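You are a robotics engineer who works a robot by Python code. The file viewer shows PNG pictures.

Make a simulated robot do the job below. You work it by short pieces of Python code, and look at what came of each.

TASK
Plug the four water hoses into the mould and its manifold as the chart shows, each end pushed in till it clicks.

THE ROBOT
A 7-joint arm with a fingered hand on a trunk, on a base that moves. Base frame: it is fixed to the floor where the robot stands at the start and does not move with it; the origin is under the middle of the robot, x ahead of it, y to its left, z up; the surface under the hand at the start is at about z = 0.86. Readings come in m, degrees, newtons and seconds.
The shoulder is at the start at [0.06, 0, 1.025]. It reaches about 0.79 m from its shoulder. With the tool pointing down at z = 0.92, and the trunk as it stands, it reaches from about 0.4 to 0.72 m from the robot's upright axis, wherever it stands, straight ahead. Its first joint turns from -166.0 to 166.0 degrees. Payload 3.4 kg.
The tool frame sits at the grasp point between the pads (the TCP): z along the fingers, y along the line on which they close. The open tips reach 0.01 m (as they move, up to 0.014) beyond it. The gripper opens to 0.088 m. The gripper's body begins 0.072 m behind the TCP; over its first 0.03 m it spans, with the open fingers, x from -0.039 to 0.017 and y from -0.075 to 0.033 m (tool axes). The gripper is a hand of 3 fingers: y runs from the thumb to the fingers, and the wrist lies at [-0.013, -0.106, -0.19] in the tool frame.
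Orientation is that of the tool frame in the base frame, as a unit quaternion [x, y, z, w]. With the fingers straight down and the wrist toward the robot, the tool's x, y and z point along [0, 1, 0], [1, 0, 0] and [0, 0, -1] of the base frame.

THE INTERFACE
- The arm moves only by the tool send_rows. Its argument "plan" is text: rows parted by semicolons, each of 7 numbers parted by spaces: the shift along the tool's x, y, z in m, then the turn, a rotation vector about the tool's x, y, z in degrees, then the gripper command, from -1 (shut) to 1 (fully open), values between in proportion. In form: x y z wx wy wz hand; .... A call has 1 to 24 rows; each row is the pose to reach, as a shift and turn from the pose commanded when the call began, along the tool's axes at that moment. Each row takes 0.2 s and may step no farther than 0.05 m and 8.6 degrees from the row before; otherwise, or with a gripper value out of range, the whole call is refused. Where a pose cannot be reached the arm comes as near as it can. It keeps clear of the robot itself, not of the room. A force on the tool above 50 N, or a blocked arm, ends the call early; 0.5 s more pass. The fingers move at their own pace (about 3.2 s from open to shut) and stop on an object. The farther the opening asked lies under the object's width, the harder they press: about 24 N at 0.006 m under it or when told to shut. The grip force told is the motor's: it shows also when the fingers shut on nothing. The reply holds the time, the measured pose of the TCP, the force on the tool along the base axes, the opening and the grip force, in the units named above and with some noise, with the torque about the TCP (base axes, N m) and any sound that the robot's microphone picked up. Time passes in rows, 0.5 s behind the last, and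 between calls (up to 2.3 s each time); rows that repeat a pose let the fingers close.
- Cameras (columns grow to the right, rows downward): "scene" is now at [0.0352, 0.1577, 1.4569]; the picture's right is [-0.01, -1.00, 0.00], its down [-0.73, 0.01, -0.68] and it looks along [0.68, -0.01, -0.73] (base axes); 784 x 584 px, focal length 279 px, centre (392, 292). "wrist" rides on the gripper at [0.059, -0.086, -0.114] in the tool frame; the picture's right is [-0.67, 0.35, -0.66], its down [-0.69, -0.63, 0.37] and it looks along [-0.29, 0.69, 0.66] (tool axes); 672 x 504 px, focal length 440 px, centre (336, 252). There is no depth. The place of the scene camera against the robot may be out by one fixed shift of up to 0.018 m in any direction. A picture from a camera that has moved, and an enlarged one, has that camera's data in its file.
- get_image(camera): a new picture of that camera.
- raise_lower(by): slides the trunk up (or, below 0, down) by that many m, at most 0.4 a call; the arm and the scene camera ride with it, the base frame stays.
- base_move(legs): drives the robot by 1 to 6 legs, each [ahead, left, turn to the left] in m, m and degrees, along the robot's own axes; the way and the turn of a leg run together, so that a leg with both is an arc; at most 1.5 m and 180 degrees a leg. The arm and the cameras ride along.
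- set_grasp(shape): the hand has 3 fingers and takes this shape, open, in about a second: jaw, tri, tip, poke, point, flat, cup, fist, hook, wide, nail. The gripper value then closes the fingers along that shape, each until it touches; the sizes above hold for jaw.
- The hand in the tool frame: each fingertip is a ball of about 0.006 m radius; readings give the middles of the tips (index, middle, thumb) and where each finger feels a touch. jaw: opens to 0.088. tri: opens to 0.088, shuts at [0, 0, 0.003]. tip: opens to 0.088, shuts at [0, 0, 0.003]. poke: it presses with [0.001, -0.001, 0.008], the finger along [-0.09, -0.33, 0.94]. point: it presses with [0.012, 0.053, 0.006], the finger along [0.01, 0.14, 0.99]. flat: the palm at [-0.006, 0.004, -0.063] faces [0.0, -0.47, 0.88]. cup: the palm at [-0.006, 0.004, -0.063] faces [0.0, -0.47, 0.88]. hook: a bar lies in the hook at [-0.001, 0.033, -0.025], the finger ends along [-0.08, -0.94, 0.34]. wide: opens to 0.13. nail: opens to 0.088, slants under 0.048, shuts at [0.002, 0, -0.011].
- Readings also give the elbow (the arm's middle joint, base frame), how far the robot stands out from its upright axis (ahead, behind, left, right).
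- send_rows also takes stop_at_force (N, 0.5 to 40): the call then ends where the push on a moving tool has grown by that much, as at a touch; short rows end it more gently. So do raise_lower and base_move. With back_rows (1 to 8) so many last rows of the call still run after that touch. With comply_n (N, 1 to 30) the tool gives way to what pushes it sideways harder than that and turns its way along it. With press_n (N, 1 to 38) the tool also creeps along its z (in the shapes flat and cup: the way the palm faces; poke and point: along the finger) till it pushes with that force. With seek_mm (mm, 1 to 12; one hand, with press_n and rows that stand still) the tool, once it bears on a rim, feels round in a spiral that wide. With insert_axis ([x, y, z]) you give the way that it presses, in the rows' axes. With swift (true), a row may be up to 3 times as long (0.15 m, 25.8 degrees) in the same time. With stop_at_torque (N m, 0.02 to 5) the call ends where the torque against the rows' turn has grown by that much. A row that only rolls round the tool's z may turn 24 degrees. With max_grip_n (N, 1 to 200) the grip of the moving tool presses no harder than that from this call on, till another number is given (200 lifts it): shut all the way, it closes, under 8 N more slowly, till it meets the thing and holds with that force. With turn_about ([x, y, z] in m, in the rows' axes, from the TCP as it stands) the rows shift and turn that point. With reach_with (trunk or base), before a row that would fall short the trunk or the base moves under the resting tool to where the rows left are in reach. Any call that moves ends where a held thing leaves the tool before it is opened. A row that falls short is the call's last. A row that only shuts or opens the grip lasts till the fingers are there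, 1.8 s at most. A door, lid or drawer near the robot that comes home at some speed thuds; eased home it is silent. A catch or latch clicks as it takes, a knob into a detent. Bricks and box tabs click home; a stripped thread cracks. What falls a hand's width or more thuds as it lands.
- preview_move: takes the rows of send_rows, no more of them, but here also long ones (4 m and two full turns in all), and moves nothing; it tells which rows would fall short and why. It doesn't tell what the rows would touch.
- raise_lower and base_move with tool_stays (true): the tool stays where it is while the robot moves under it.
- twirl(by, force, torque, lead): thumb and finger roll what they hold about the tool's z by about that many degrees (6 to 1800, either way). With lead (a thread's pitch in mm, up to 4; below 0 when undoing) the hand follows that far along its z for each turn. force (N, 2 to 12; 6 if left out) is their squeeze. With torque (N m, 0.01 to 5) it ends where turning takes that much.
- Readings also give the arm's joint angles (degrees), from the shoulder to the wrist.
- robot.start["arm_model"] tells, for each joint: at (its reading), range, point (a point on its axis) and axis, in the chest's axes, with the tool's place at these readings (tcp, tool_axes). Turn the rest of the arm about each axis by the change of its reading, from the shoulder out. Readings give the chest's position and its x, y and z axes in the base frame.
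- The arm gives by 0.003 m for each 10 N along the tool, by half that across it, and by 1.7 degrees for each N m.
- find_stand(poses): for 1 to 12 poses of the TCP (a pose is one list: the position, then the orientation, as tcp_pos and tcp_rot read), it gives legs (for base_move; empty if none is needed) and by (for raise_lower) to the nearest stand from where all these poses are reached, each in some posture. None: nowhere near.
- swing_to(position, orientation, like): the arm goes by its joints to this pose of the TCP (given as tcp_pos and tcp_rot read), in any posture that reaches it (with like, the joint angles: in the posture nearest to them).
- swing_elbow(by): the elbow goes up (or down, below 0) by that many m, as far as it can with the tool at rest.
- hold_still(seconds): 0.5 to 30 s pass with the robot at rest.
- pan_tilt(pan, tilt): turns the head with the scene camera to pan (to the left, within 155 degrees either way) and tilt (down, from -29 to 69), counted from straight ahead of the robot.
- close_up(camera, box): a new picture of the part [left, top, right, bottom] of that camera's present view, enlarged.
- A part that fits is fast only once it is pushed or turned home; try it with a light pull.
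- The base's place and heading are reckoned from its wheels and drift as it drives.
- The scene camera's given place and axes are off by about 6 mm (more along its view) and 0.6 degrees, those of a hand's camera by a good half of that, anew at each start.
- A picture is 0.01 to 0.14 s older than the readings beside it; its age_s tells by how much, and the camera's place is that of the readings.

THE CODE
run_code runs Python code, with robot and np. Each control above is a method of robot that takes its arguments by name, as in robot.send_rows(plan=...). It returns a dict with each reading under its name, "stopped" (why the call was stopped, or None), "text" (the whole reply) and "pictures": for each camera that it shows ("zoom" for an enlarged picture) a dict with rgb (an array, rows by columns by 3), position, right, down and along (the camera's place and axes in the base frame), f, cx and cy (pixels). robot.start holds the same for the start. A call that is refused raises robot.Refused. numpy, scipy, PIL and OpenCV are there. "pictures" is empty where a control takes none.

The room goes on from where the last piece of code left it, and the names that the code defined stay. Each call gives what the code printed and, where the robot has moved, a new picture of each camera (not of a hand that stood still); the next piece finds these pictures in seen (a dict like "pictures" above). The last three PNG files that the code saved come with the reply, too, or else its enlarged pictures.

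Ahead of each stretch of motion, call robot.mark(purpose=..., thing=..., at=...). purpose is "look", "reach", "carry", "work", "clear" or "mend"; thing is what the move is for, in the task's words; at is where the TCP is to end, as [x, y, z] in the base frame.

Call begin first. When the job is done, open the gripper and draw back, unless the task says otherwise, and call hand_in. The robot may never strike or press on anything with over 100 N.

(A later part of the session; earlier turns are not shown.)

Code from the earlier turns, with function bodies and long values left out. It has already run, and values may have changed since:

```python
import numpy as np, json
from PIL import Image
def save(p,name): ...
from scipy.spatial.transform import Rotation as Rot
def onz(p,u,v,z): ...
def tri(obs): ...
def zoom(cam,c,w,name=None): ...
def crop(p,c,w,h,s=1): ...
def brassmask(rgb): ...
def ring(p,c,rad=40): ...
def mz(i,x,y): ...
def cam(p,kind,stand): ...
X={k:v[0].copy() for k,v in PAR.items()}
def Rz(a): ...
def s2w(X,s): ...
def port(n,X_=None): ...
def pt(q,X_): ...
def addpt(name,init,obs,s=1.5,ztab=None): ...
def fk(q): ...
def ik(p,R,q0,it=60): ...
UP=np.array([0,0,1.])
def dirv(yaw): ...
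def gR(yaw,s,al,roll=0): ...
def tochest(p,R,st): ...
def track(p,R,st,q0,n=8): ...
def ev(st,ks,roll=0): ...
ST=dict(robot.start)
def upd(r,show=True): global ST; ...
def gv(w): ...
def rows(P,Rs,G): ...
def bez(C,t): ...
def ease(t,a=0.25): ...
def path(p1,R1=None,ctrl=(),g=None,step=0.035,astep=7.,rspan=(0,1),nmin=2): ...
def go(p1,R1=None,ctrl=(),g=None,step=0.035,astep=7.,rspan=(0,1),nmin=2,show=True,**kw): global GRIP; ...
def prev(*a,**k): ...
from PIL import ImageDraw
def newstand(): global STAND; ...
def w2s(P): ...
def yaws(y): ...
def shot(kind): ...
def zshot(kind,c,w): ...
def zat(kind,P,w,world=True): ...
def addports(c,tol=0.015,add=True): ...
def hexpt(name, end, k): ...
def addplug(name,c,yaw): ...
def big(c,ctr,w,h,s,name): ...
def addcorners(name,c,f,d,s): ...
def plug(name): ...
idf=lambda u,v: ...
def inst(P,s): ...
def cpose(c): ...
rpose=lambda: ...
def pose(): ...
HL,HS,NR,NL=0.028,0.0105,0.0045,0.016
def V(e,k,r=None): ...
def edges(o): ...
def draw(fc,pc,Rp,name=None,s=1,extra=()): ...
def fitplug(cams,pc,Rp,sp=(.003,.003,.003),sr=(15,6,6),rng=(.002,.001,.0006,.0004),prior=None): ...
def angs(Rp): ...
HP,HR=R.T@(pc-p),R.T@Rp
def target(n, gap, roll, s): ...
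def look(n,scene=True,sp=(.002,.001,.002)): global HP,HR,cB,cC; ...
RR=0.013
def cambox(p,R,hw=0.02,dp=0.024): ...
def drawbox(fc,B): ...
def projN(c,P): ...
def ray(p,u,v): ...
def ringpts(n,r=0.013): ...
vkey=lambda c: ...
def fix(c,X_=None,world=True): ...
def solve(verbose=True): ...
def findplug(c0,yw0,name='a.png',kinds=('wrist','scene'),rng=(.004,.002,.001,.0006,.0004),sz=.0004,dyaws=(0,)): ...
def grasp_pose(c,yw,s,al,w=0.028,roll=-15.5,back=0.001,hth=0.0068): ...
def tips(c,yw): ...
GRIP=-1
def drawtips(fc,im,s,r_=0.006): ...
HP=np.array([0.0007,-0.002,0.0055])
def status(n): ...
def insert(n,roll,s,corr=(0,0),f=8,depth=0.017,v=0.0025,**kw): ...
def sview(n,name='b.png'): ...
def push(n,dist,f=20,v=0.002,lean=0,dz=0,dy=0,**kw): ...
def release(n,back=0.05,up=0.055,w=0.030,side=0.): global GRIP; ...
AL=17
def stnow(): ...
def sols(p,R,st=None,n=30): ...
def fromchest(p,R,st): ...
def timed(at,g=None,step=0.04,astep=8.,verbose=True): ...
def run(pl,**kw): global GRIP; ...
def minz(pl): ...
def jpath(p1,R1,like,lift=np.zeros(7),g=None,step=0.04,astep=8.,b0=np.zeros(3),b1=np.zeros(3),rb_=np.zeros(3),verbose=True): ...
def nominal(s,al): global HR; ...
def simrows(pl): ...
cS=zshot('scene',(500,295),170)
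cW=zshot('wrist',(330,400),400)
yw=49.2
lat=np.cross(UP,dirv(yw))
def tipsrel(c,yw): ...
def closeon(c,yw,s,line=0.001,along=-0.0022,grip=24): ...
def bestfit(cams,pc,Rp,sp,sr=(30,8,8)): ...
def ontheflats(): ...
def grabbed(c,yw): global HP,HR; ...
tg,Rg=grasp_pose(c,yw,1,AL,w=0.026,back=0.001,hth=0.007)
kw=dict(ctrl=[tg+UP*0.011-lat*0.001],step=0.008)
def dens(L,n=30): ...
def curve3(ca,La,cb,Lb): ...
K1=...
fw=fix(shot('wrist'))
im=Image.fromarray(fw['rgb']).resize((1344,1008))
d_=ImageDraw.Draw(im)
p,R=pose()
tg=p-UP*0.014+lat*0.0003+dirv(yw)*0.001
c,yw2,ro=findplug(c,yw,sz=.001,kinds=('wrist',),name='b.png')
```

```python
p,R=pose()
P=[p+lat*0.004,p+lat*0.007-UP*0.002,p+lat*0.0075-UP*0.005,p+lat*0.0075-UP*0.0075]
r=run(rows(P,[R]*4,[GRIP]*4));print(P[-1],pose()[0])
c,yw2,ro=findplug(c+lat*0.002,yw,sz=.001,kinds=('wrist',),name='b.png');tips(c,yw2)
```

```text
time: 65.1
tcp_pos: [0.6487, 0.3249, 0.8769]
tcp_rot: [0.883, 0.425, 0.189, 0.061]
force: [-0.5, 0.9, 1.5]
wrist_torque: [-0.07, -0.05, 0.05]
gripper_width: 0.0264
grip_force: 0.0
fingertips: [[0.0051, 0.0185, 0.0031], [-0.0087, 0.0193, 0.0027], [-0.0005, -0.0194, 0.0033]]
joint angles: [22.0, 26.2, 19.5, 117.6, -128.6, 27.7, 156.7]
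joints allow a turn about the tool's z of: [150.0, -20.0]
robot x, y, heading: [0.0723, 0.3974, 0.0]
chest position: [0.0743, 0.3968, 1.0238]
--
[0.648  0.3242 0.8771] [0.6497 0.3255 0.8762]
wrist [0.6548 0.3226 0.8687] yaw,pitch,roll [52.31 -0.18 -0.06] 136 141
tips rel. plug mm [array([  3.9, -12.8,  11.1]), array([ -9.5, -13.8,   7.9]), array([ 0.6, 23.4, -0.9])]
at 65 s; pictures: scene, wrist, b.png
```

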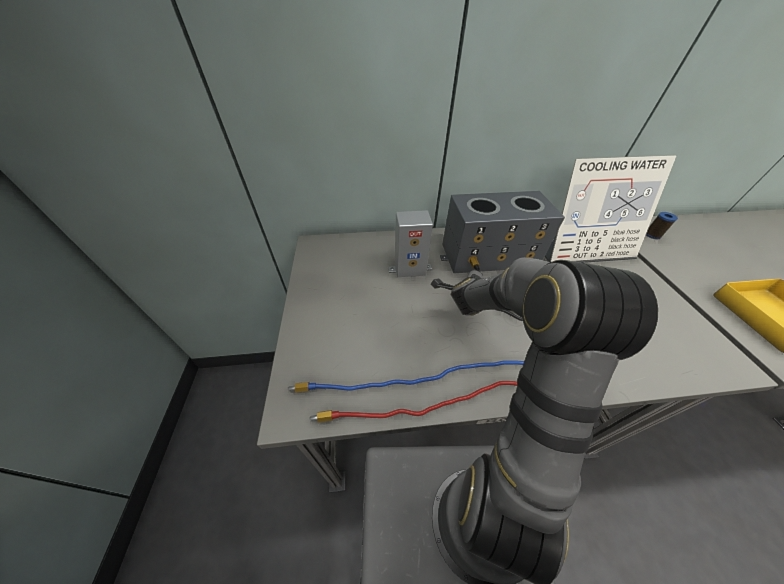

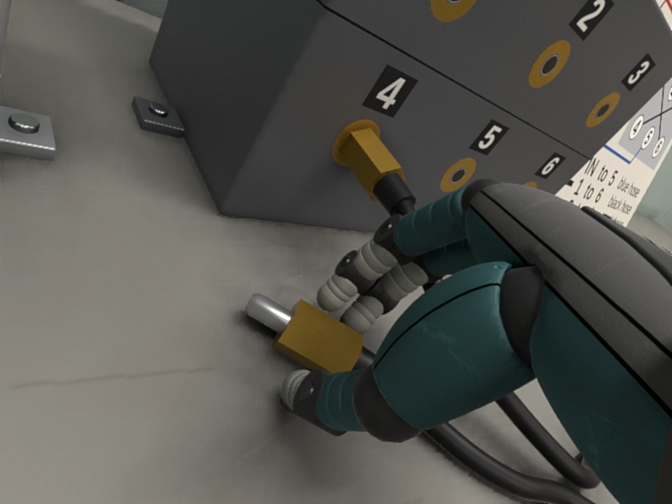

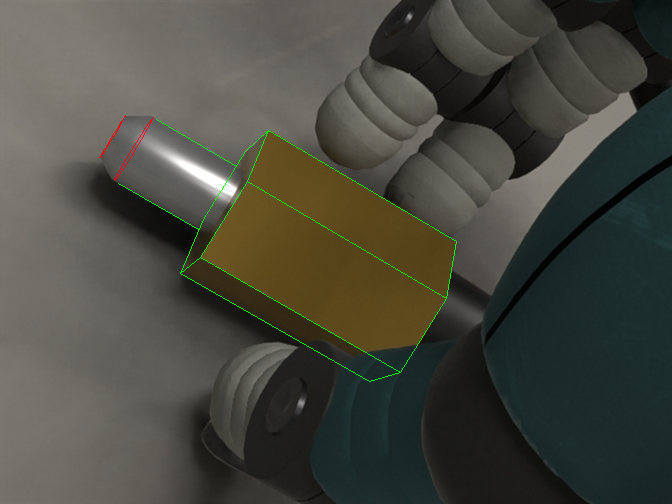

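```python
def closeon(c,yw,line=0.001,along=-0.0022,grip=24,dlim=0.003):
    T=tipsrel(c,yw);F=(T[0]+T[1])/2;m=(F+T[2])/2;print('tips',(T*1000).round(1).tolist())
    dz=np.clip(line-m[2],-0.0045,0.001);dl=np.clip(-m[1],-dlim,dlim);da=np.clip(along-F[0],-0.003,0.003);print('dz,dl,da',np.round([dz,dl,da],4))
    p,R=pose();lat=np.cross(UP,dirv(yw));D=lat*dl+dirv(yw)*da
    P=[p+D*.6+UP*dz*.4,p+D+UP*dz*.8]+[p+D+UP*dz]*3
    r=run(rows(P,[R]*5,[-1]*5),max_grip_n=grip)
    p,R=pose();c2=c+lat*((p+R[:,2]*0.003-c)@lat);grabbed(c2,yw);return r
r=closeon(c,52.,dlim=0.0)
```

```text
tips [[4.0, -12.8, 11.1], [-9.4, -13.8, 7.9], [0.5, 23.4, -0.9]]
dz,dl,da [-0.0033 -0.      0.0005]
time: 66.9
tcp_pos: [0.6499, 0.326, 0.8792]
tcp_rot: [0.882, 0.425, 0.193, 0.062]
force: [0.7, 2.0, 12.1]
mean force: [0.03, 0.2, 6.61]
wrist_torque: [-0.01, -0.1, 0.05]
gripper_width: 0.0104
grip_force: 23.0
fingertips: [[0.0035, 0.009, 0.0021], [-0.0095, 0.0127, 0.0044], [0.0004, -0.0077, 0.0007]]
touch: [[0.002, 0.0076, 0.0059], [-0.0096, 0.0094, 0.0037], [-0.0037, -0.0067, 0.0057]]
joint angles: [22.1, 26.3, 19.7, 117.4, -129.0, 27.9, 157.1]
joints allow a turn about the tool's z of: [150.0, -20.0]
robot x, y, heading: [0.0723, 0.3974, 0.0]
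chest position: [0.0736, 0.3971, 1.024]
--
[0.6536 0.3246 0.8686] [52.13 -0.23  2.  ] 91 96
in hand [-0.0026 -0.0002  0.0098] [ 0.9576 -0.0505  0.2838]
tips (along, up the flat, out, flat) [(3.2, -6.1, 11.6, 90.0), (-8.8, 0.6, 12.9, 150.0), (0.7, 0.8, 12.1, 30.0)]
at 67 s; pictures: scene, wrist, a.png
```

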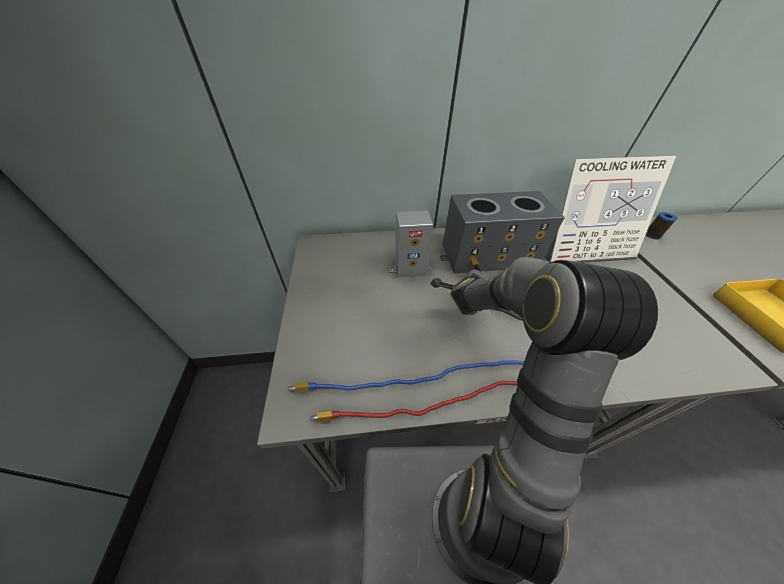

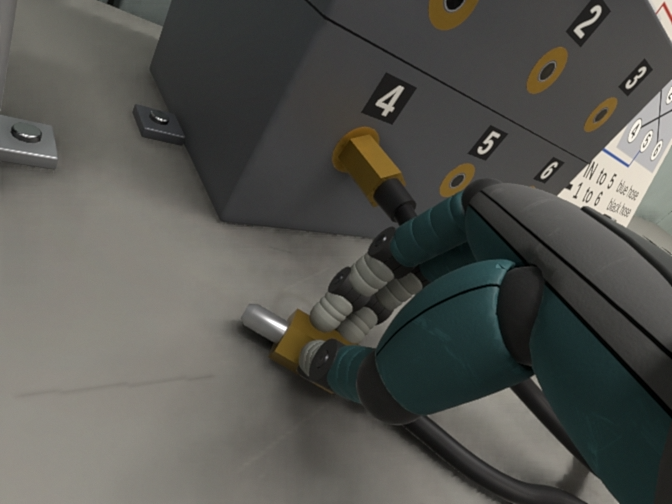

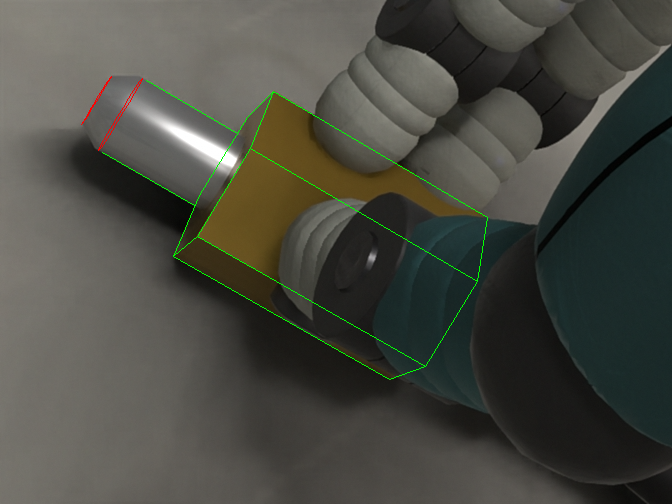

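```python
p,R=pose();yw=52.;Rg=gR(yw,1,AL,-13)
P=[p+UP*0.0013]*4
r=run(rows(P,[Rg]*4,[gv(0.025)]*4));print(pose()[0])
c,yw,ro=findplug(np.array([0.6536,0.3246,0.8686]),yw,sz=.001,kinds=('wrist',),name='b.png');tips(c,yw)
```

```text
time: 68.2
tcp_pos: [0.6487, 0.3261, 0.8765]
tcp_rot: [0.877, 0.446, 0.179, 0.031]
force: [-2.9, 1.0, 1.2]
mean force: [-1.82, 1.08, 3.24]
wrist_torque: [-0.08, -0.13, -0.06]
gripper_width: 0.0261
grip_force: 0.1
fingertips: [[0.005, 0.0188, 0.0034], [-0.0093, 0.0186, 0.0025], [-0.0002, -0.0196, 0.0035]]
joint angles: [23.2, 26.0, 18.8, 116.3, -128.4, 21.2, 154.3]
joints allow a turn about the tool's z of: [140.0, -360.0]
robot x, y, heading: [0.0723, 0.3974, 0.0]
chest position: [0.074, 0.3968, 1.0238]
--
[0.65   0.3262 0.8755]
wrist [0.6497 0.3286 0.8701] yaw,pitch,roll [56.43  0.11 60.  ] 109 121
tips rel. plug mm [array([  2.5, -20.7,   7.7]), array([-11.5, -20.1,   4.4]), array([ 0.4, 16.7, -2.1])]
at 68 s; pictures: scene, wrist, b.png
```

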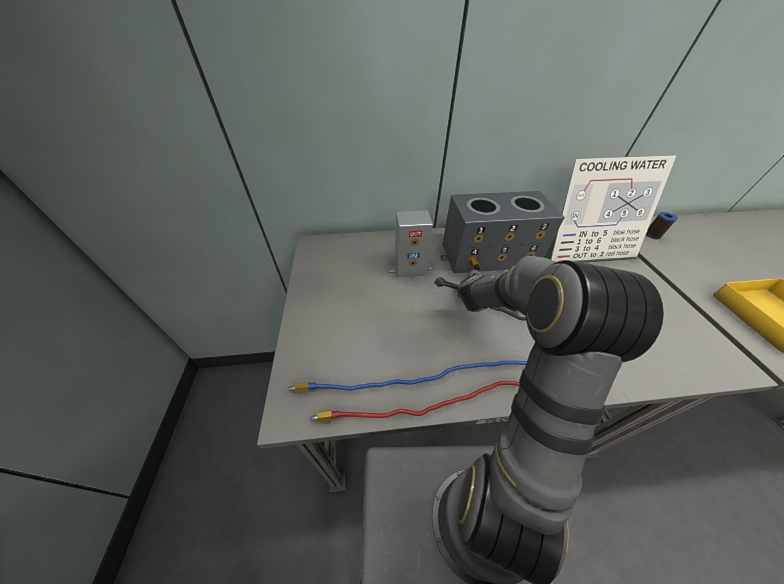

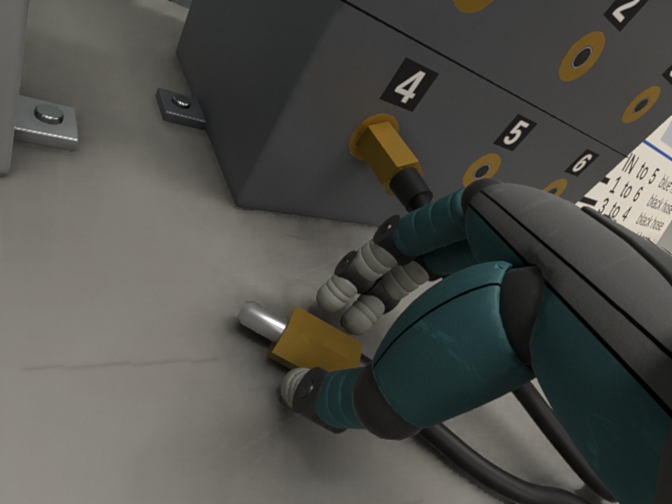

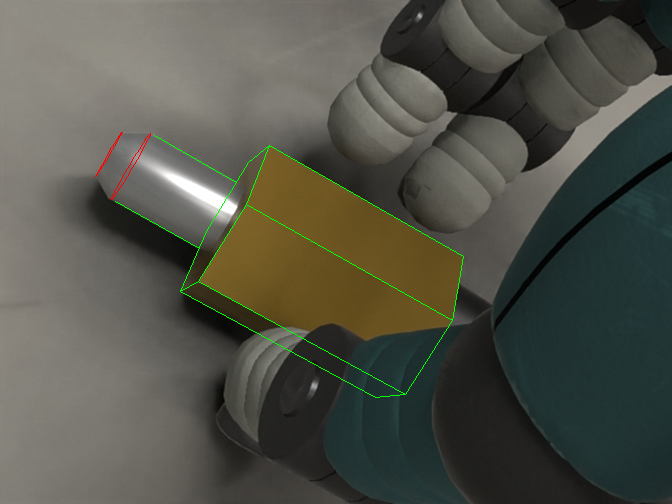

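```python
r=closeon(c,yw,line=0.0003,grip=11,dlim=0.0005)
```

```text
tips [[2.5, -20.7, 7.7], [-11.5, -20.1, 4.4], [0.4, 16.7, -2.1]]
dz,dl,da [-0.0017  0.0005  0.0023]
time: 69.3
tcp_pos: [0.6508, 0.3266, 0.8757]
tcp_rot: [0.877, 0.445, 0.18, 0.032]
force: [0.3, 0.1, 5.7]
mean force: [-0.24, -0.52, 3.18]
wrist_torque: [-0.04, -0.04, 0.01]
gripper_width: 0.013
grip_force: 10.9
fingertips: [[0.0051, 0.0128, 0.0036], [-0.0099, 0.0142, 0.0043], [-0.0001, -0.0138, 0.0019]]
touch: [[0.0035, 0.0088, 0.0052], [-0.0094, 0.0114, 0.0054], [0.0011, -0.0099, 0.0041]]
joint angles: [23.1, 26.3, 18.9, 115.9, -128.3, 21.3, 154.1]
joints allow a turn about the tool's z of: [140.0, -20.0]
robot x, y, heading: [0.0723, 0.3974, 0.0]
chest position: [0.0741, 0.3967, 1.0239]
--
[0.6528 0.3274 0.8696] [54.39  0.07  0.41] 100 108
in hand [-0.0004 -0.0006  0.005 ] [ 0.9582 -0.0381  0.2837]
tips (along, up the flat, out, flat) [(4.4, -1.2, 13.8, 150.0), (-9.8, -6.2, 13.2, 150.0), (-0.1, -6.8, 11.8, 30.0)]
at 69 s; pictures: scene, wrist, a.png
```

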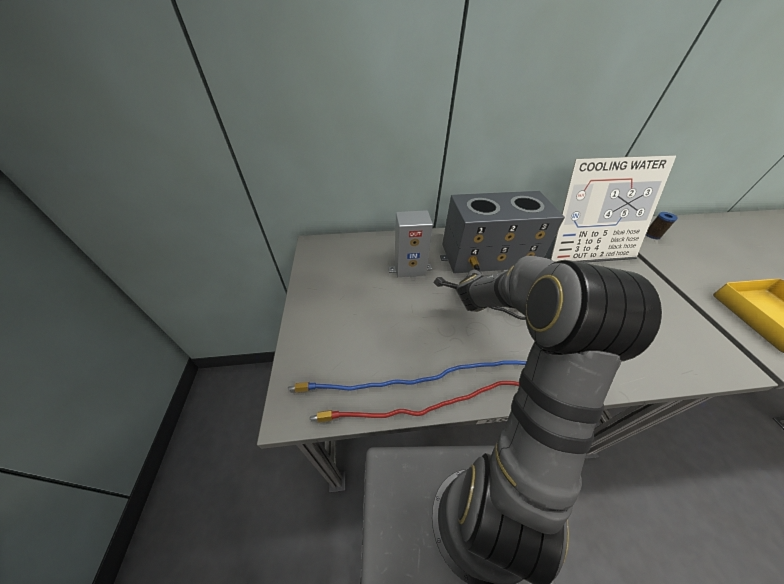

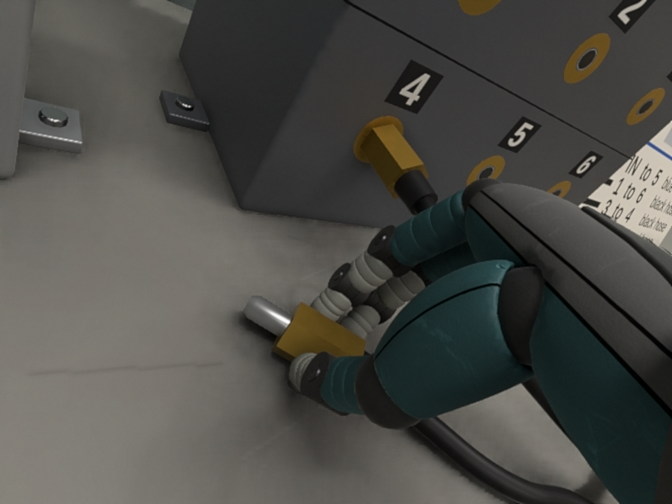

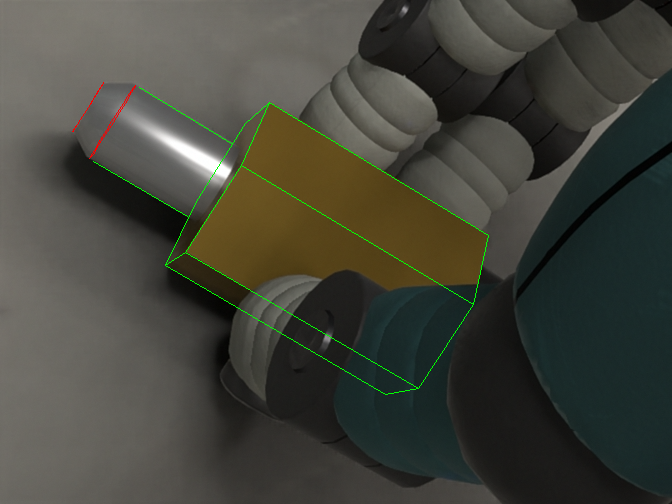

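```python
AL=13
p,R=pose();yw=58.;lat=np.cross(UP,dirv(yw));Rg=gR(yw,1,AL,-14.5)
e=p+lat*0.012+UP*0.0025
rv=Rot.from_matrix(Rg@R.T).as_rotvec();T=[0.1,0.4,0.75,1]
r=run(rows([p+lat*0.012*t+UP*0.0025 for t in T],[Rot.from_rotvec(rv*t).as_matrix()@R for t in T],[gv(0.024)]*4))
c,yw,ro=findplug(c+lat*0.008,yw,sz=.001,kinds=('wrist',),name='b.png');tips(c,yw);print(pose()[0])
```

```text
time: 70.9
tcp_pos: [0.6398, 0.3329, 0.8765]
tcp_rot: [0.856, 0.489, 0.158, 0.055]
force: [-0.2, -1.0, 0.7]
wrist_torque: [0.01, 0.01, 0.03]
gripper_width: 0.0247
grip_force: 0.1
fingertips: [[0.0051, 0.018, 0.0032], [-0.0094, 0.0189, 0.0025], [-0.0007, -0.0194, 0.0026]]
joint angles: [23.7, 24.3, 20.0, 119.1, -133.6, 22.3, 153.5]
joints allow a turn about the tool's z of: [150.0, -360.0]
robot x, y, heading: [0.0723, 0.3974, 0.0]
chest position: [0.0767, 0.3982, 1.024]
--
wrist [0.6453 0.3334 0.8692] yaw,pitch,roll [60.4  -0.01  0.03] 130 140
tips rel. plug mm [array([  3.2, -13.4,   9.5]), array([-11.1, -14.3,   7.3]), array([-1. , 22.8, -0.7])]
[0.6404 0.3343 0.8761]
at 71 s; pictures: scene, wrist, b.png
```

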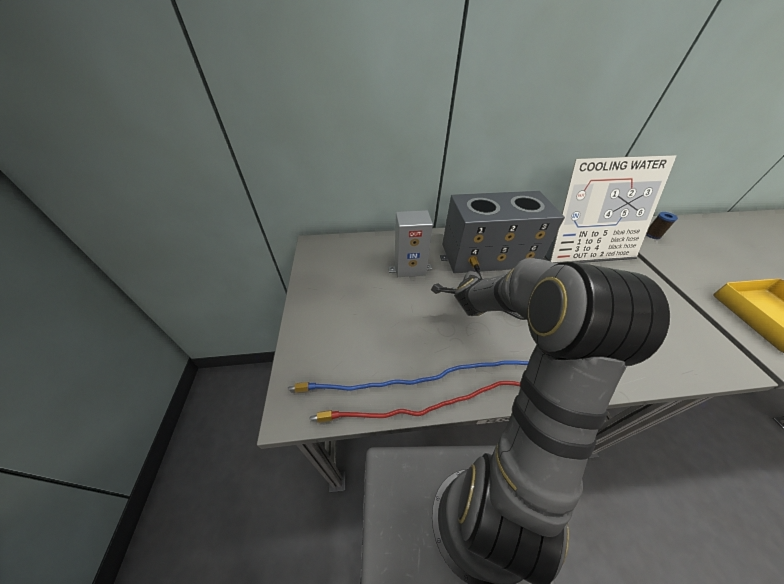

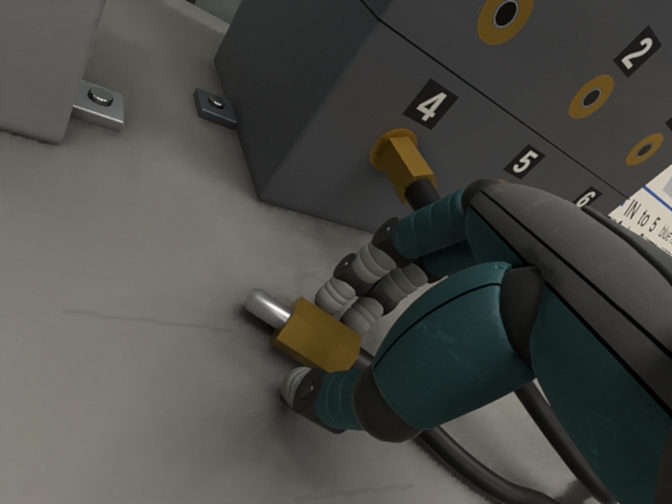

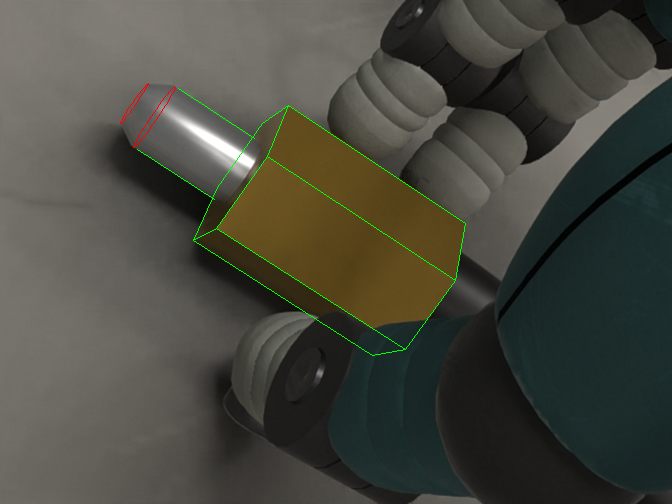

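```python
p,R=pose();lat=np.cross(UP,dirv(yw));D=-lat*0.004+dirv(yw)*0.002
r=run(rows([p+D*.7-UP*0.0005,p+D-UP*0.0015,p+D-UP*0.003,p+D-UP*0.0045],[R]*4,[GRIP]*4),stop_at_force=2)
c,yw,ro=findplug(c,yw,sz=.001,kinds=('wrist',),name='b.png');tips(c,yw);print(pose()[0])
def closeon(c,yw,dz=-0.0016,along=-0.0022,grip=11,dlim=0.002):
    T=tipsrel(c,yw);F=(T[0]+T[1])/2;m=(F+T[2])/2
    dl=np.clip(-m[1],-dlim,dlim);da=np.clip(along-F[0],-0.002,0.002);print('line',round(m[2],4),'dz,dl,da',np.round([dz,dl,da],4))
    p,R=pose();lat=np.cross(UP,dirv(yw));D=lat*dl+dirv(yw)*da
    P=[p+D*.6+UP*dz*.6]+[p+D+UP*dz]*4
    r=run(rows(P,[R]*5,[-1]*5),max_grip_n=grip)
    p,R=pose();c2=c+lat*((p+R[:,2]*0.003-c)@lat);grabbed(c2,yw);return r
if r['stopped'] or 'touch' in r: r=closeon(c,yw)
```

```text
time: 72.3
tcp_pos: [0.6443, 0.3341, 0.8767]
tcp_rot: [0.856, 0.489, 0.158, 0.055]
force: [-0.2, 0.3, 1.7]
wrist_torque: [0.0, -0.01, 0.01]
gripper_width: 0.0246
grip_force: 0.1
fingertips: [[0.0051, 0.0171, 0.003], [-0.0095, 0.0175, 0.0027], [-0.0007, -0.0194, 0.0026]]
touch: [-, -, [-0.0051, -0.0199, 0.0094]]
joint angles: [23.3, 25.3, 19.8, 118.0, -132.9, 22.3, 152.7]
joints allow a turn about the tool's z of: [150.0, -360.0]
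robot x, y, heading: [0.0723, 0.3974, 0.0]
chest position: [0.0766, 0.3982, 1.024]
stopped in row 4: the force on the tool changed by as much as was asked; the commanded pose now lies on the row's line, as far along as the tool got
--
wrist [0.6454 0.3333 0.8684] yaw,pitch,roll [60.39  0.05  0.03] 118 123
tips rel. plug mm [array([  5.7, -16.1,   7.3]), array([ -8.6, -16.6,   4.5]), array([ 1.5, 19.3, -2.8])]
[0.6448 0.3347 0.8731]
line 0.0015 dz,dl,da [-0.0016 -0.0015 -0.0008]
time: 73.6
tcp_pos: [0.646, 0.3314, 0.8734]
tcp_rot: [0.856, 0.489, 0.159, 0.055]
force: [0.0, 0.8, 2.2]
mean force: [-0.1, 0.34, 1.99]
wrist_torque: [-0.01, -0.03, -0.01]
gripper_width: 0.0167
grip_force: 10.6
fingertips: [[0.005, 0.0118, 0.003], [-0.0107, 0.0134, 0.0027], [0.0004, -0.0135, 0.0018]]
touch: [[0.0049, 0.0085, 0.0036], [-0.0099, 0.0093, 0.0037], [0.0011, -0.0101, 0.0013]]
joint angles: [23.7, 25.8, 19.9, 117.6, -133.7, 22.3, 153.1]
joints allow a turn about the tool's z of: [150.0, -360.0]
robot x, y, heading: [0.0723, 0.3974, 0.0]
chest position: [0.0766, 0.3982, 1.024]
--
[0.646  0.3309 0.8692] [59.16 -0.06  6.01] 114 117
in hand [-0.0008 -0.0011  0.0032] [ 0.9756 -0.0221  0.2185]
tips (along, up the flat, out, flat) [(5.3, -0.7, 13.1, 150.0), (-10.1, -4.0, 13.8, 150.0), (1.1, 3.6, 11.9, 330.0)]
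at 74 s; pictures: scene, wrist, b.png, a.png
```

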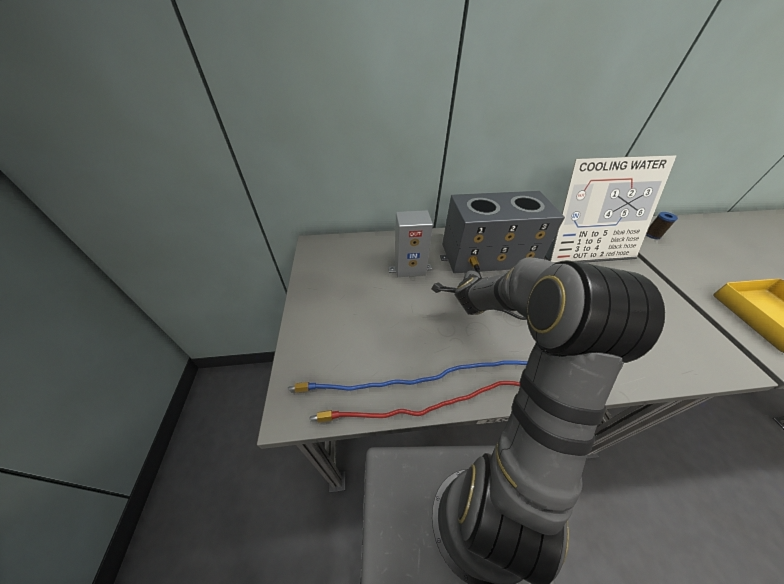

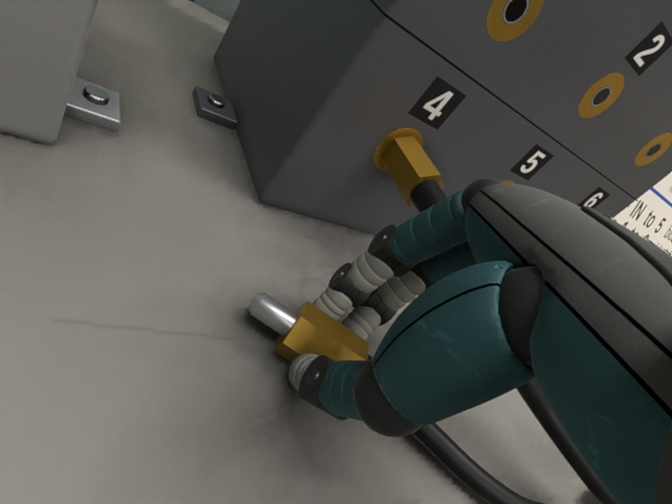

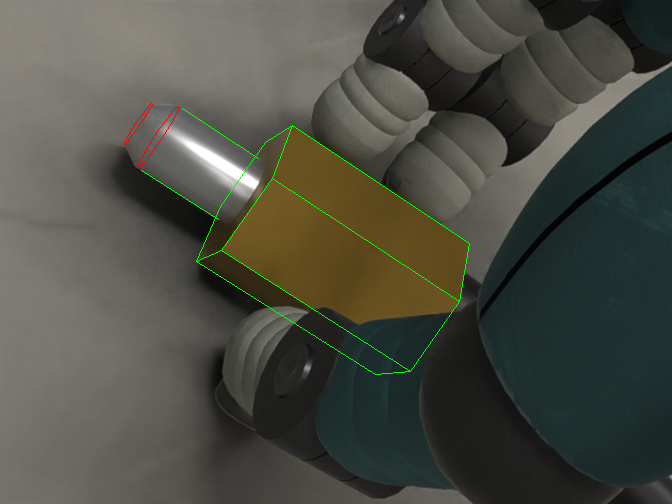

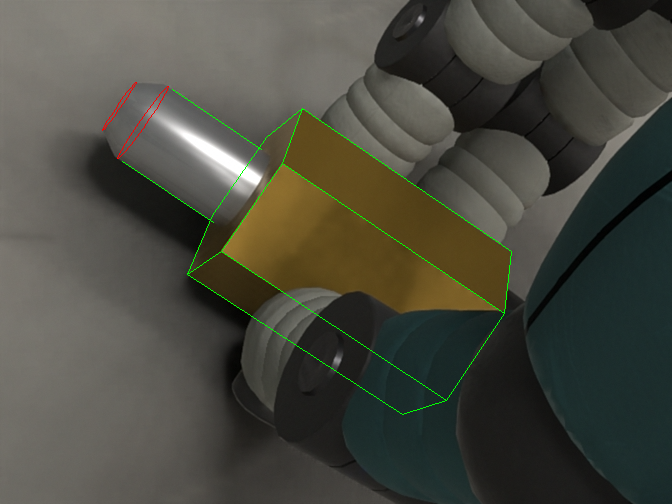

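```python
def inhand(sp=(.002,.001,.002)):
    global HP,HR
    p,R=pose();pc,Rp=p+R@HP,R@HR
    fB=fix(zat('wrist',pc+Rp[:,0]*0.006,200,False),world=False)
    pc,Rp,ni,nt=bestfit([fB],pc,Rp,sp);HP,HR=R.T@(pc-p),R.T@Rp
    print('tcp',p,'in hand',HP,HR[:,0],'yaw,pitch,roll',angs(Rp),'inl',ni,nt);ontheflats();draw(fB,pc,Rp,'a.png')
p,R=pose();e=np.array([0.645,0.362,0.95]);lat=np.cross(UP,dirv(60))
R1=Rot.from_rotvec(-lat*np.radians(8)).as_matrix()@gR(60,1,AL,-10)
kw=dict(ctrl=[p+UP*0.03+lat*0.003],step=0.012,rspan=(0.2,1))
pl,_=path(e,R1,**kw);t=robot.preview_move(plan=pl)['text'];print(pl.count(';')+1,t);simrows(pl)
if t.startswith('every'):
    robot.mark(purpose='carry',thing='black hose end to port 1',at=list(map(float,e)))
    r=run(pl,max_grip_n=14);inhand()
```

```text
11 every row is in reach
fingertips at the last pose, as now bent (base frame): [[0.656, 0.361, 0.951], [0.651, 0.348, 0.946], [0.632, 0.37, 0.946]]
model: q [ 11.  13.   5. 116. -90.   4. 119.] err 0.0001 lowest elbow z 1.245
time: 76.4
tcp_pos: [0.6426, 0.362, 0.9489]
tcp_rot: [0.846, 0.494, 0.202, -0.017]
force: [-0.5, -0.1, -0.2]
wrist_torque: [0.01, -0.03, 0.0]
gripper_width: 0.0149
grip_force: 14.3
fingertips: [[0.0032, 0.0112, 0.0038], [-0.0107, 0.0134, 0.0027], [-0.0008, -0.0142, 0.0025]]
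touch: [[0.0038, 0.0083, 0.0037], [-0.0094, 0.0088, 0.0043], [-0.0001, -0.0105, 0.0016]]
joint angles: [11.8, 12.8, 6.4, 116.5, -92.6, 3.9, 121.4]
joints allow a turn about the tool's z of: [0.0, 0.0]
robot x, y, heading: [0.0723, 0.3974, 0.0]
chest position: [0.0767, 0.3982, 1.024]
--
tcp [0.6438 0.3609 0.9481] in hand [-0.0018 -0.0013  0.0038] [ 0.9871 -0.053   0.1511] yaw,pitch,roll [63.94 11.78 10.1 ] inl 133 142
tips (along, up the flat, out, flat) [(4.3, -1.2, 12.7, 150.0), (-9.7, -2.5, 13.9, 150.0), (1.5, 3.4, 12.5, 330.0)]
at 76 s; pictures: scene, wrist, a.png
```

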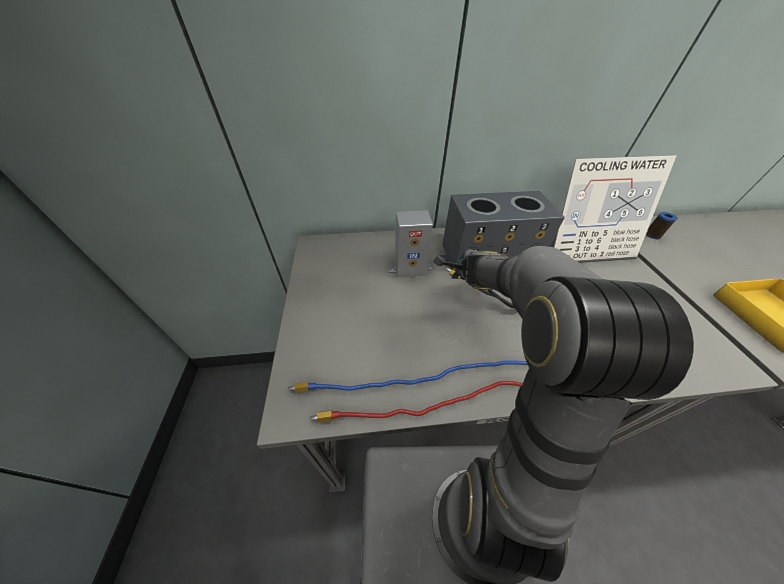

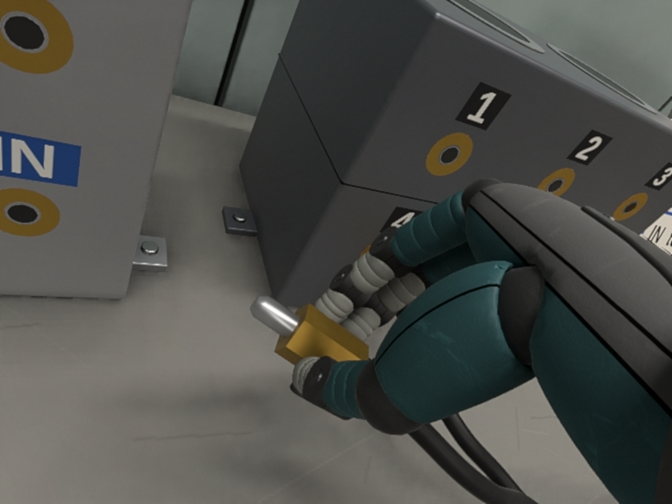

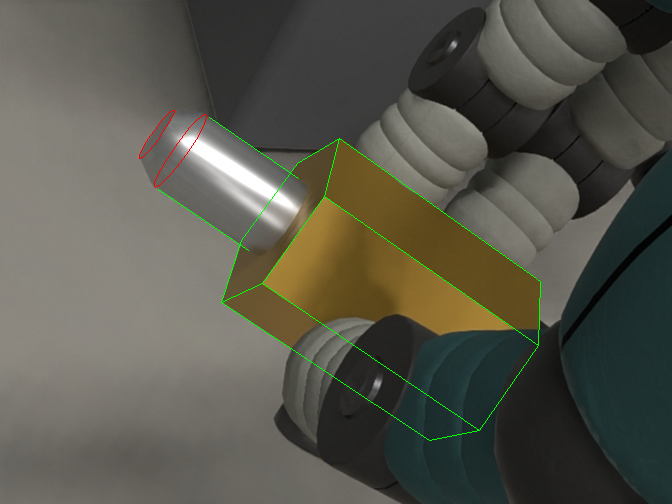

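```python
addports(shot('wrist'));r=solve(False)
def target(n,gap,roll,s,lean=0):
    yw=yaws(np.degrees(X['mould'][2]));d=dirv(yw);R=gR(yw,s,AL,roll);dd=d*np.cos(np.radians(lean))+UP*np.sin(np.radians(lean))
    a=R@HR[:,0];w=np.cross(a,dd);R=Rot.from_rotvec(w/max(np.linalg.norm(w),1e-9)*np.arccos(np.clip(a@dd,-1,1))).as_matrix()@R
    return w2s(port(n))-d*gap-dd*(NL+HL/2)-R@HP,R,d
def look(n,sp=(.002,.001,.002),name='b.png'):
    inhand(sp);p,R=pose();pc,Rp=p+R@HP,R@HR;mid=(pc+w2s(port(n)))/2
    fB=fix(zat('wrist',mid,280,False),world=False)
    ex=[[w2s(P) for P in ringpts(n,r_)+ringpts(n,r_)[:1]] for r_ in (RR,0.005)]
    draw(fB,pc,Rp,'a.png',1,ex);print('port yaw',round(yaws(np.degrees(X['mould'][2])),2));sview(n,name);return status(n)
tp,tR,d=target('1',0.02,-8,1,2)
robot.mark(purpose='carry',thing='black hose end to port 1',at=list(map(float,tp)))
r=upd(robot.raise_lower(by=0.045))
p,R=pose()
kw=dict(ctrl=[tp-d*0.035+np.array([0,0.01,0])],astep=6)
pl,_=path(tp,tR,**kw);t=robot.preview_move(plan=pl)['text'];print(pl.count(';')+1,t);simrows(pl)
if t.startswith('every') and r['stopped'] is None and 'leant' not in r['text']:
    r=run(pl,max_grip_n=17);look('1')
```

```text
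wrist 1 off mm [1.2 0.7] size [1.01 1.  ]
  wrist 3 off mm [1.  0.8] size [1.05  0.985]
rms 0.33 max 1.47 72 107
time: 77.5
tcp_pos: [0.6422, 0.3606, 0.993]
tcp_rot: [0.846, 0.494, 0.2, -0.018]
force: [0.5, -0.1, -0.3]
wrist_torque: [0.02, -0.03, 0.01]
gripper_width: 0.0149
grip_force: 14.3
fingertips: [[0.0032, 0.0112, 0.0038], [-0.0107, 0.0134, 0.0027], [-0.0008, -0.0142, 0.0025]]
touch: [[0.0041, 0.0079, 0.0036], [-0.01, 0.0079, 0.0037], [-0.0008, -0.0102, 0.0013]]
joint angles: [8.4, 12.9, 2.8, 116.3, -86.6, 3.3, 115.9]
robot x, y, heading: [0.0723, 0.3974, 0.0]
chest position: [0.0744, 0.3981, 1.0688]
--
14 every row is in reach
fingertips at the last pose, as now bent (base frame): [[0.692, 0.274, 0.994], [0.678, 0.271, 0.991], [0.686, 0.299, 0.991]]
model: q [  2.  41.   6.  71. -54.  68. 115.] err 0.0 lowest elbow z 1.243
time: 81.5
tcp_pos: [0.6867, 0.2862, 0.9954]
tcp_rot: [0.992, 0.026, 0.099, 0.068]
force: [-0.4, 0.8, -1.2]
wrist_torque: [0.02, -0.02, 0.05]
gripper_width: 0.0148
grip_force: 16.3
fingertips: [[0.0053, 0.0122, 0.0034], [-0.0088, 0.0134, 0.0027], [-0.0006, -0.0139, 0.0012]]
touch: [[0.0043, 0.0085, 0.0044], [-0.0093, 0.0088, 0.003], [0.0003, -0.0103, 0.0016]]
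joint angles: [1.1, 40.8, 4.3, 70.9, -53.1, 67.2, 114.3]
joints allow a turn about the tool's z of: [30.0, -170.0]
robot x, y, heading: [0.0723, 0.3974, 0.0]
chest position: [0.0747, 0.3981, 1.0687]
--
tcp [0.6876 0.2847 0.9921] in hand [-0.0012 -0.001   0.0038] [ 0.9888 -0.0505  0.1402] yaw,pitch,roll [ 5.57  2.77 14.39] inl 114 120
tips (along, up the flat, out, flat) [(5.7, -0.4, 13.6, 150.0), (-8.4, -1.8, 13.9, 150.0), (0.9, 4.3, 12.4, 330.0)]
port yaw 5.46
tcp [0.6876 0.2847 0.9921] tip - port (ahead,left,up) mm [-18.8  -0.6  -0.2]
at 81 s; pictures: scene, wrist, a.png, b.png
```

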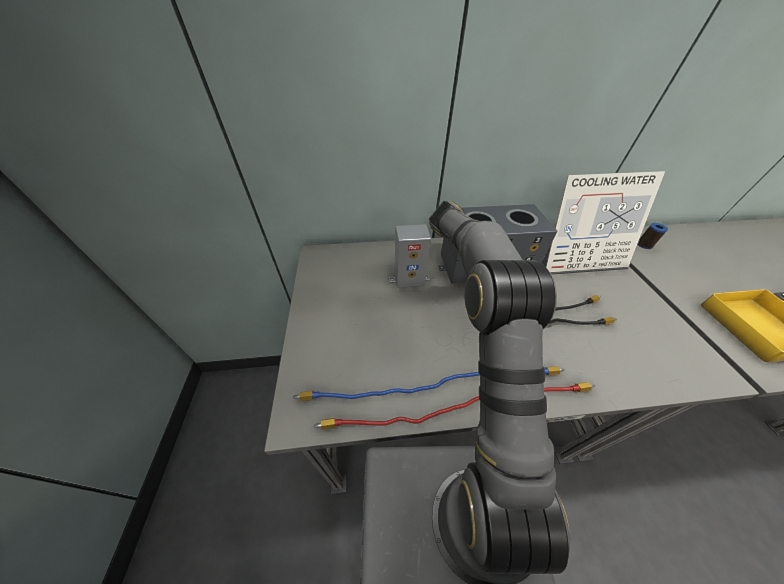

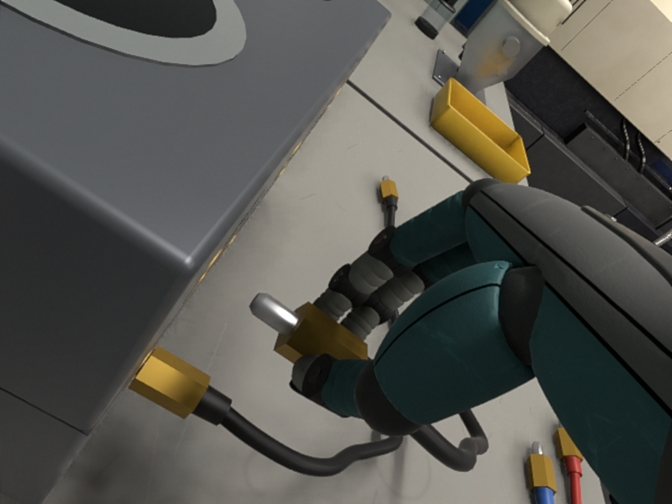

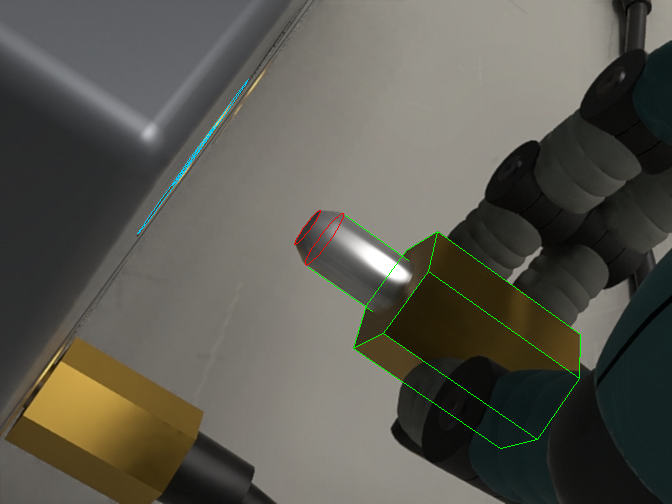

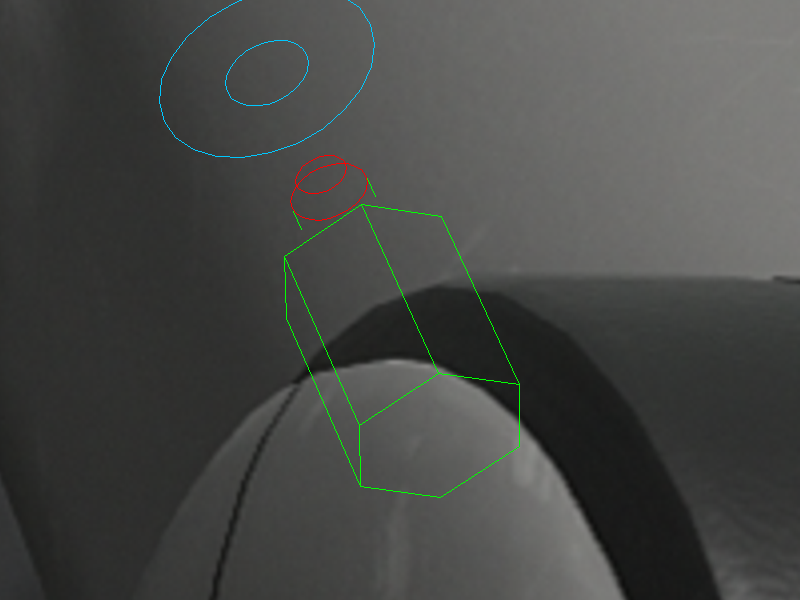

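```python
def insert(n,roll,s,corr=(0,0),f=7,depth=0.016,v=0.0025,lean=0,**kw):
    p,R=pose();tp,tR,d=target(n,0.004,roll,s,lean);tp=tp+np.cross(UP,d)*corr[0]+UP*corr[1]
    rv=Rot.from_matrix(tR@R.T).as_rotvec();m=max(2,int(np.ceil(np.linalg.norm(tp-p)/0.005)),int(np.ceil(np.degrees(np.linalg.norm(rv))/3)))
    T=[(i+1)/m for i in range(m)]
    P=[bez([p,tp-d*((tp-p)@d)*0.5,tp],t) for t in T];Rs=[Rot.from_rotvec(rv*t*(2-t)).as_matrix()@R for t in T]
    k=int(np.ceil((depth+0.004)/v));P+=[tp+d*(depth+0.004)*(i+1)/k for i in range(k)];Rs+=[tR]*k
    t=robot.preview_move(plan=rows(P+[P[-1]+d*0.01],Rs+[tR],[GRIP]*(len(P)+1)))['text'];assert t.startswith('every'),t
    robot.mark(purpose='work',thing='hose end into port '+n,at=list(map(float,P[-1])))
    r=upd(robot.send_rows(plan=rows(P,Rs,[GRIP]*len(P)),stop_at_force=f,**kw));return r,status(n)
r,e=insert('1',-10,1,corr=(-0.0004,-0.0008),lean=2)
```

```text
time: 84.6
tcp_pos: [0.7183, 0.2883, 0.9949]
tcp_rot: [0.992, 0.024, 0.094, 0.081]
force: [-3.1, -0.2, -0.5]
wrist_torque: [-0.01, -0.01, 0.08]
gripper_width: 0.0144
grip_force: 17.2
fingertips: [[0.0051, 0.0106, 0.0036], [-0.0088, 0.0134, 0.0027], [-0.0011, -0.0134, 0.0016]]
touch: [[0.0045, 0.0081, 0.0034], [-0.0085, 0.0095, 0.0035], [-0.0009, -0.0098, 0.0008]]
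joint angles: [-0.4, 50.4, 3.8, 55.2, -52.8, 72.6, 109.6]
joints allow a turn about the tool's z of: [10.0, -160.0]
robot x, y, heading: [0.0723, 0.3974, 0.0]
chest position: [0.0743, 0.3981, 1.0687]
stopped in row 11: the force on the tool changed by as much as was asked; the commanded pose now lies on the row's line, as far along as the tool got
--
tcp [0.7177 0.288  0.9937] tip - port (ahead,left,up) mm [11.4 -0.5  1. ]
at 85 s; pictures: scene, wrist
```

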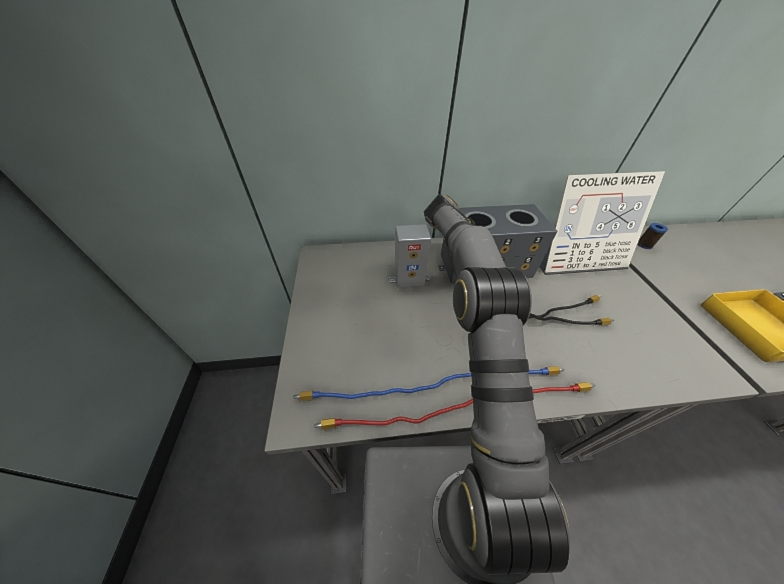

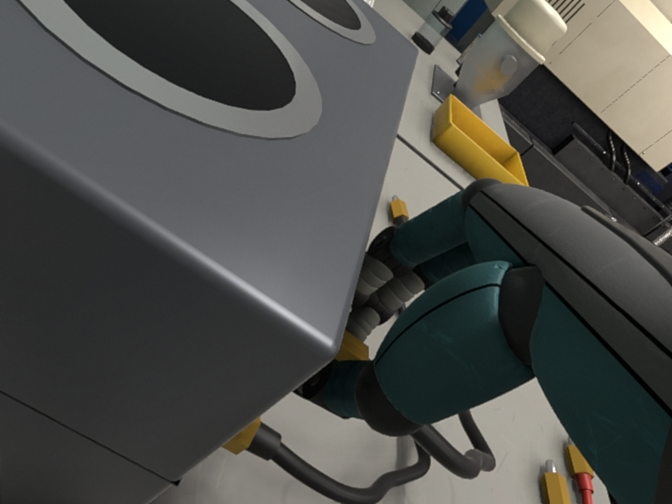

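```python
r=push('1',0.014,21,v=0.002,lean=4,max_grip_n=24)
```

```text
time: 86.6
tcp_pos: [0.7289, 0.288, 0.9969]
tcp_rot: [0.988, 0.021, 0.126, 0.082]
force: [-12.1, -0.4, -0.1]
wrist_torque: [-0.01, 0.07, 0.02]
gripper_width: 0.0117
grip_force: 23.7
fingertips: [[0.0024, 0.0097, 0.0034], [-0.0111, 0.012, 0.0024], [-0.0022, -0.0131, 0.0019]]
touch: [[0.0028, 0.0081, 0.0034], [-0.0104, 0.0076, 0.0037], [-0.0006, -0.0112, 0.002]]
joint angles: [-0.9, 51.3, 3.2, 54.2, -53.3, 70.4, 112.5]
joints allow a turn about the tool's z of: [10.0, -80.0]
robot x, y, heading: [0.0723, 0.3974, 0.0]
chest position: [0.0732, 0.3984, 1.0691]
--
tcp [0.7294 0.2883 0.9946] tip - port (ahead,left,up) mm [23.2 -1.3  3.8]
at 87 s; pictures: scene, wrist
```

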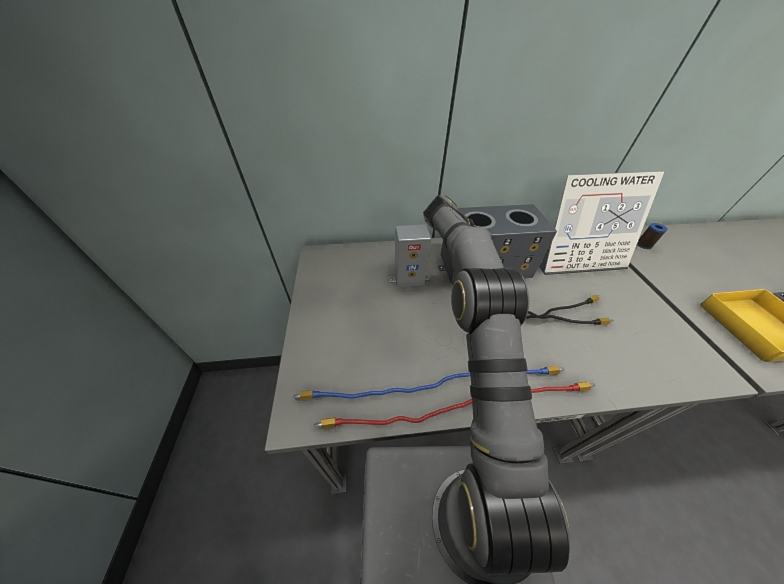

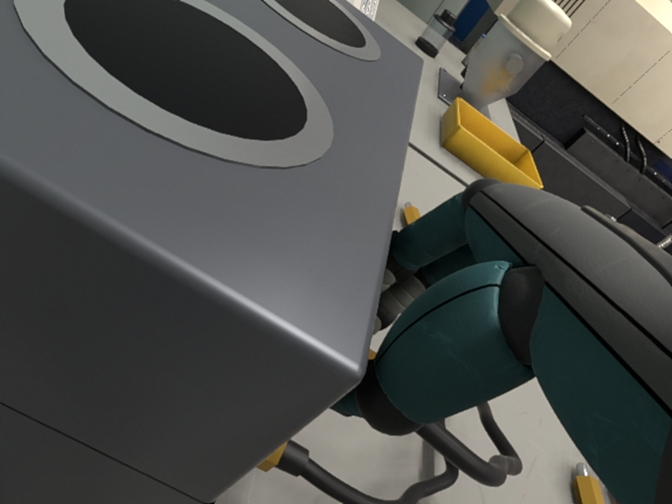

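```python
fB=fix(zshot('wrist',(385,370),140),world=False)
im=Image.fromarray(fB['rgb']);d_=ImageDraw.Draw(im);B=Rz(np.radians(yaws(np.degrees(X['mould'][2]))))
for dep,col in ((0.011,(255,0,0)),(0.015,(0,255,0))):
    Rp=B@Rot.from_rotvec([np.radians(14),0,0]).as_matrix();pc=w2s(port('1'))+B[:,0]*(dep-NL-HL/2)
    d_.line([tuple(u) for u in projN(fB,[pc+Rp@V(-1,k) for k in range(7)])],fill=col)
d_.line([tuple(u) for u in projN(fB,[w2s(port('1'))+B@np.array([0,y,0.055]) for y in (0.05,-0.2)])],fill=(0,200,255))
im.save('a.png')
print(ST['text'])
```

```text
time: 86.6
tcp_pos: [0.7289, 0.288, 0.9969]
tcp_rot: [0.988, 0.021, 0.126, 0.082]
force: [-12.1, -0.4, -0.1]
wrist_torque: [-0.01, 0.07, 0.02]
gripper_width: 0.0117
grip_force: 23.7
shape: jaw
fingertips: [[0.0024, 0.0097, 0.0034], [-0.0111, 0.012, 0.0024], [-0.0022, -0.0131, 0.0019]]
touch: [[0.0028, 0.0081, 0.0034], [-0.0104, 0.0076, 0.0037], [-0.0006, -0.0112, 0.002]]
joint angles: [-0.9, 51.3, 3.2, 54.2, -53.3, 70.4, 112.5]
elbow: [0.363, 0.4049, 1.2081]
joints allow a turn about the tool's z of: [10.0, -80.0]
trunk travel left (down, up): [-0.543, 0.047]
robot x, y, heading: [0.0723, 0.3974, 0.0]
stands out: [0.693, 0.261, 0.252, 0.253]
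chest position: [0.0732, 0.3984, 1.0691]
chest axes: [[1.0, 0.002, 0.0017], [-0.002, 1.0, -0.0005], [-0.0017, 0.0005, 1.0]]
head pan, tilt: [-0.7, 47.1]
at 87 s; pictures: a.png
```

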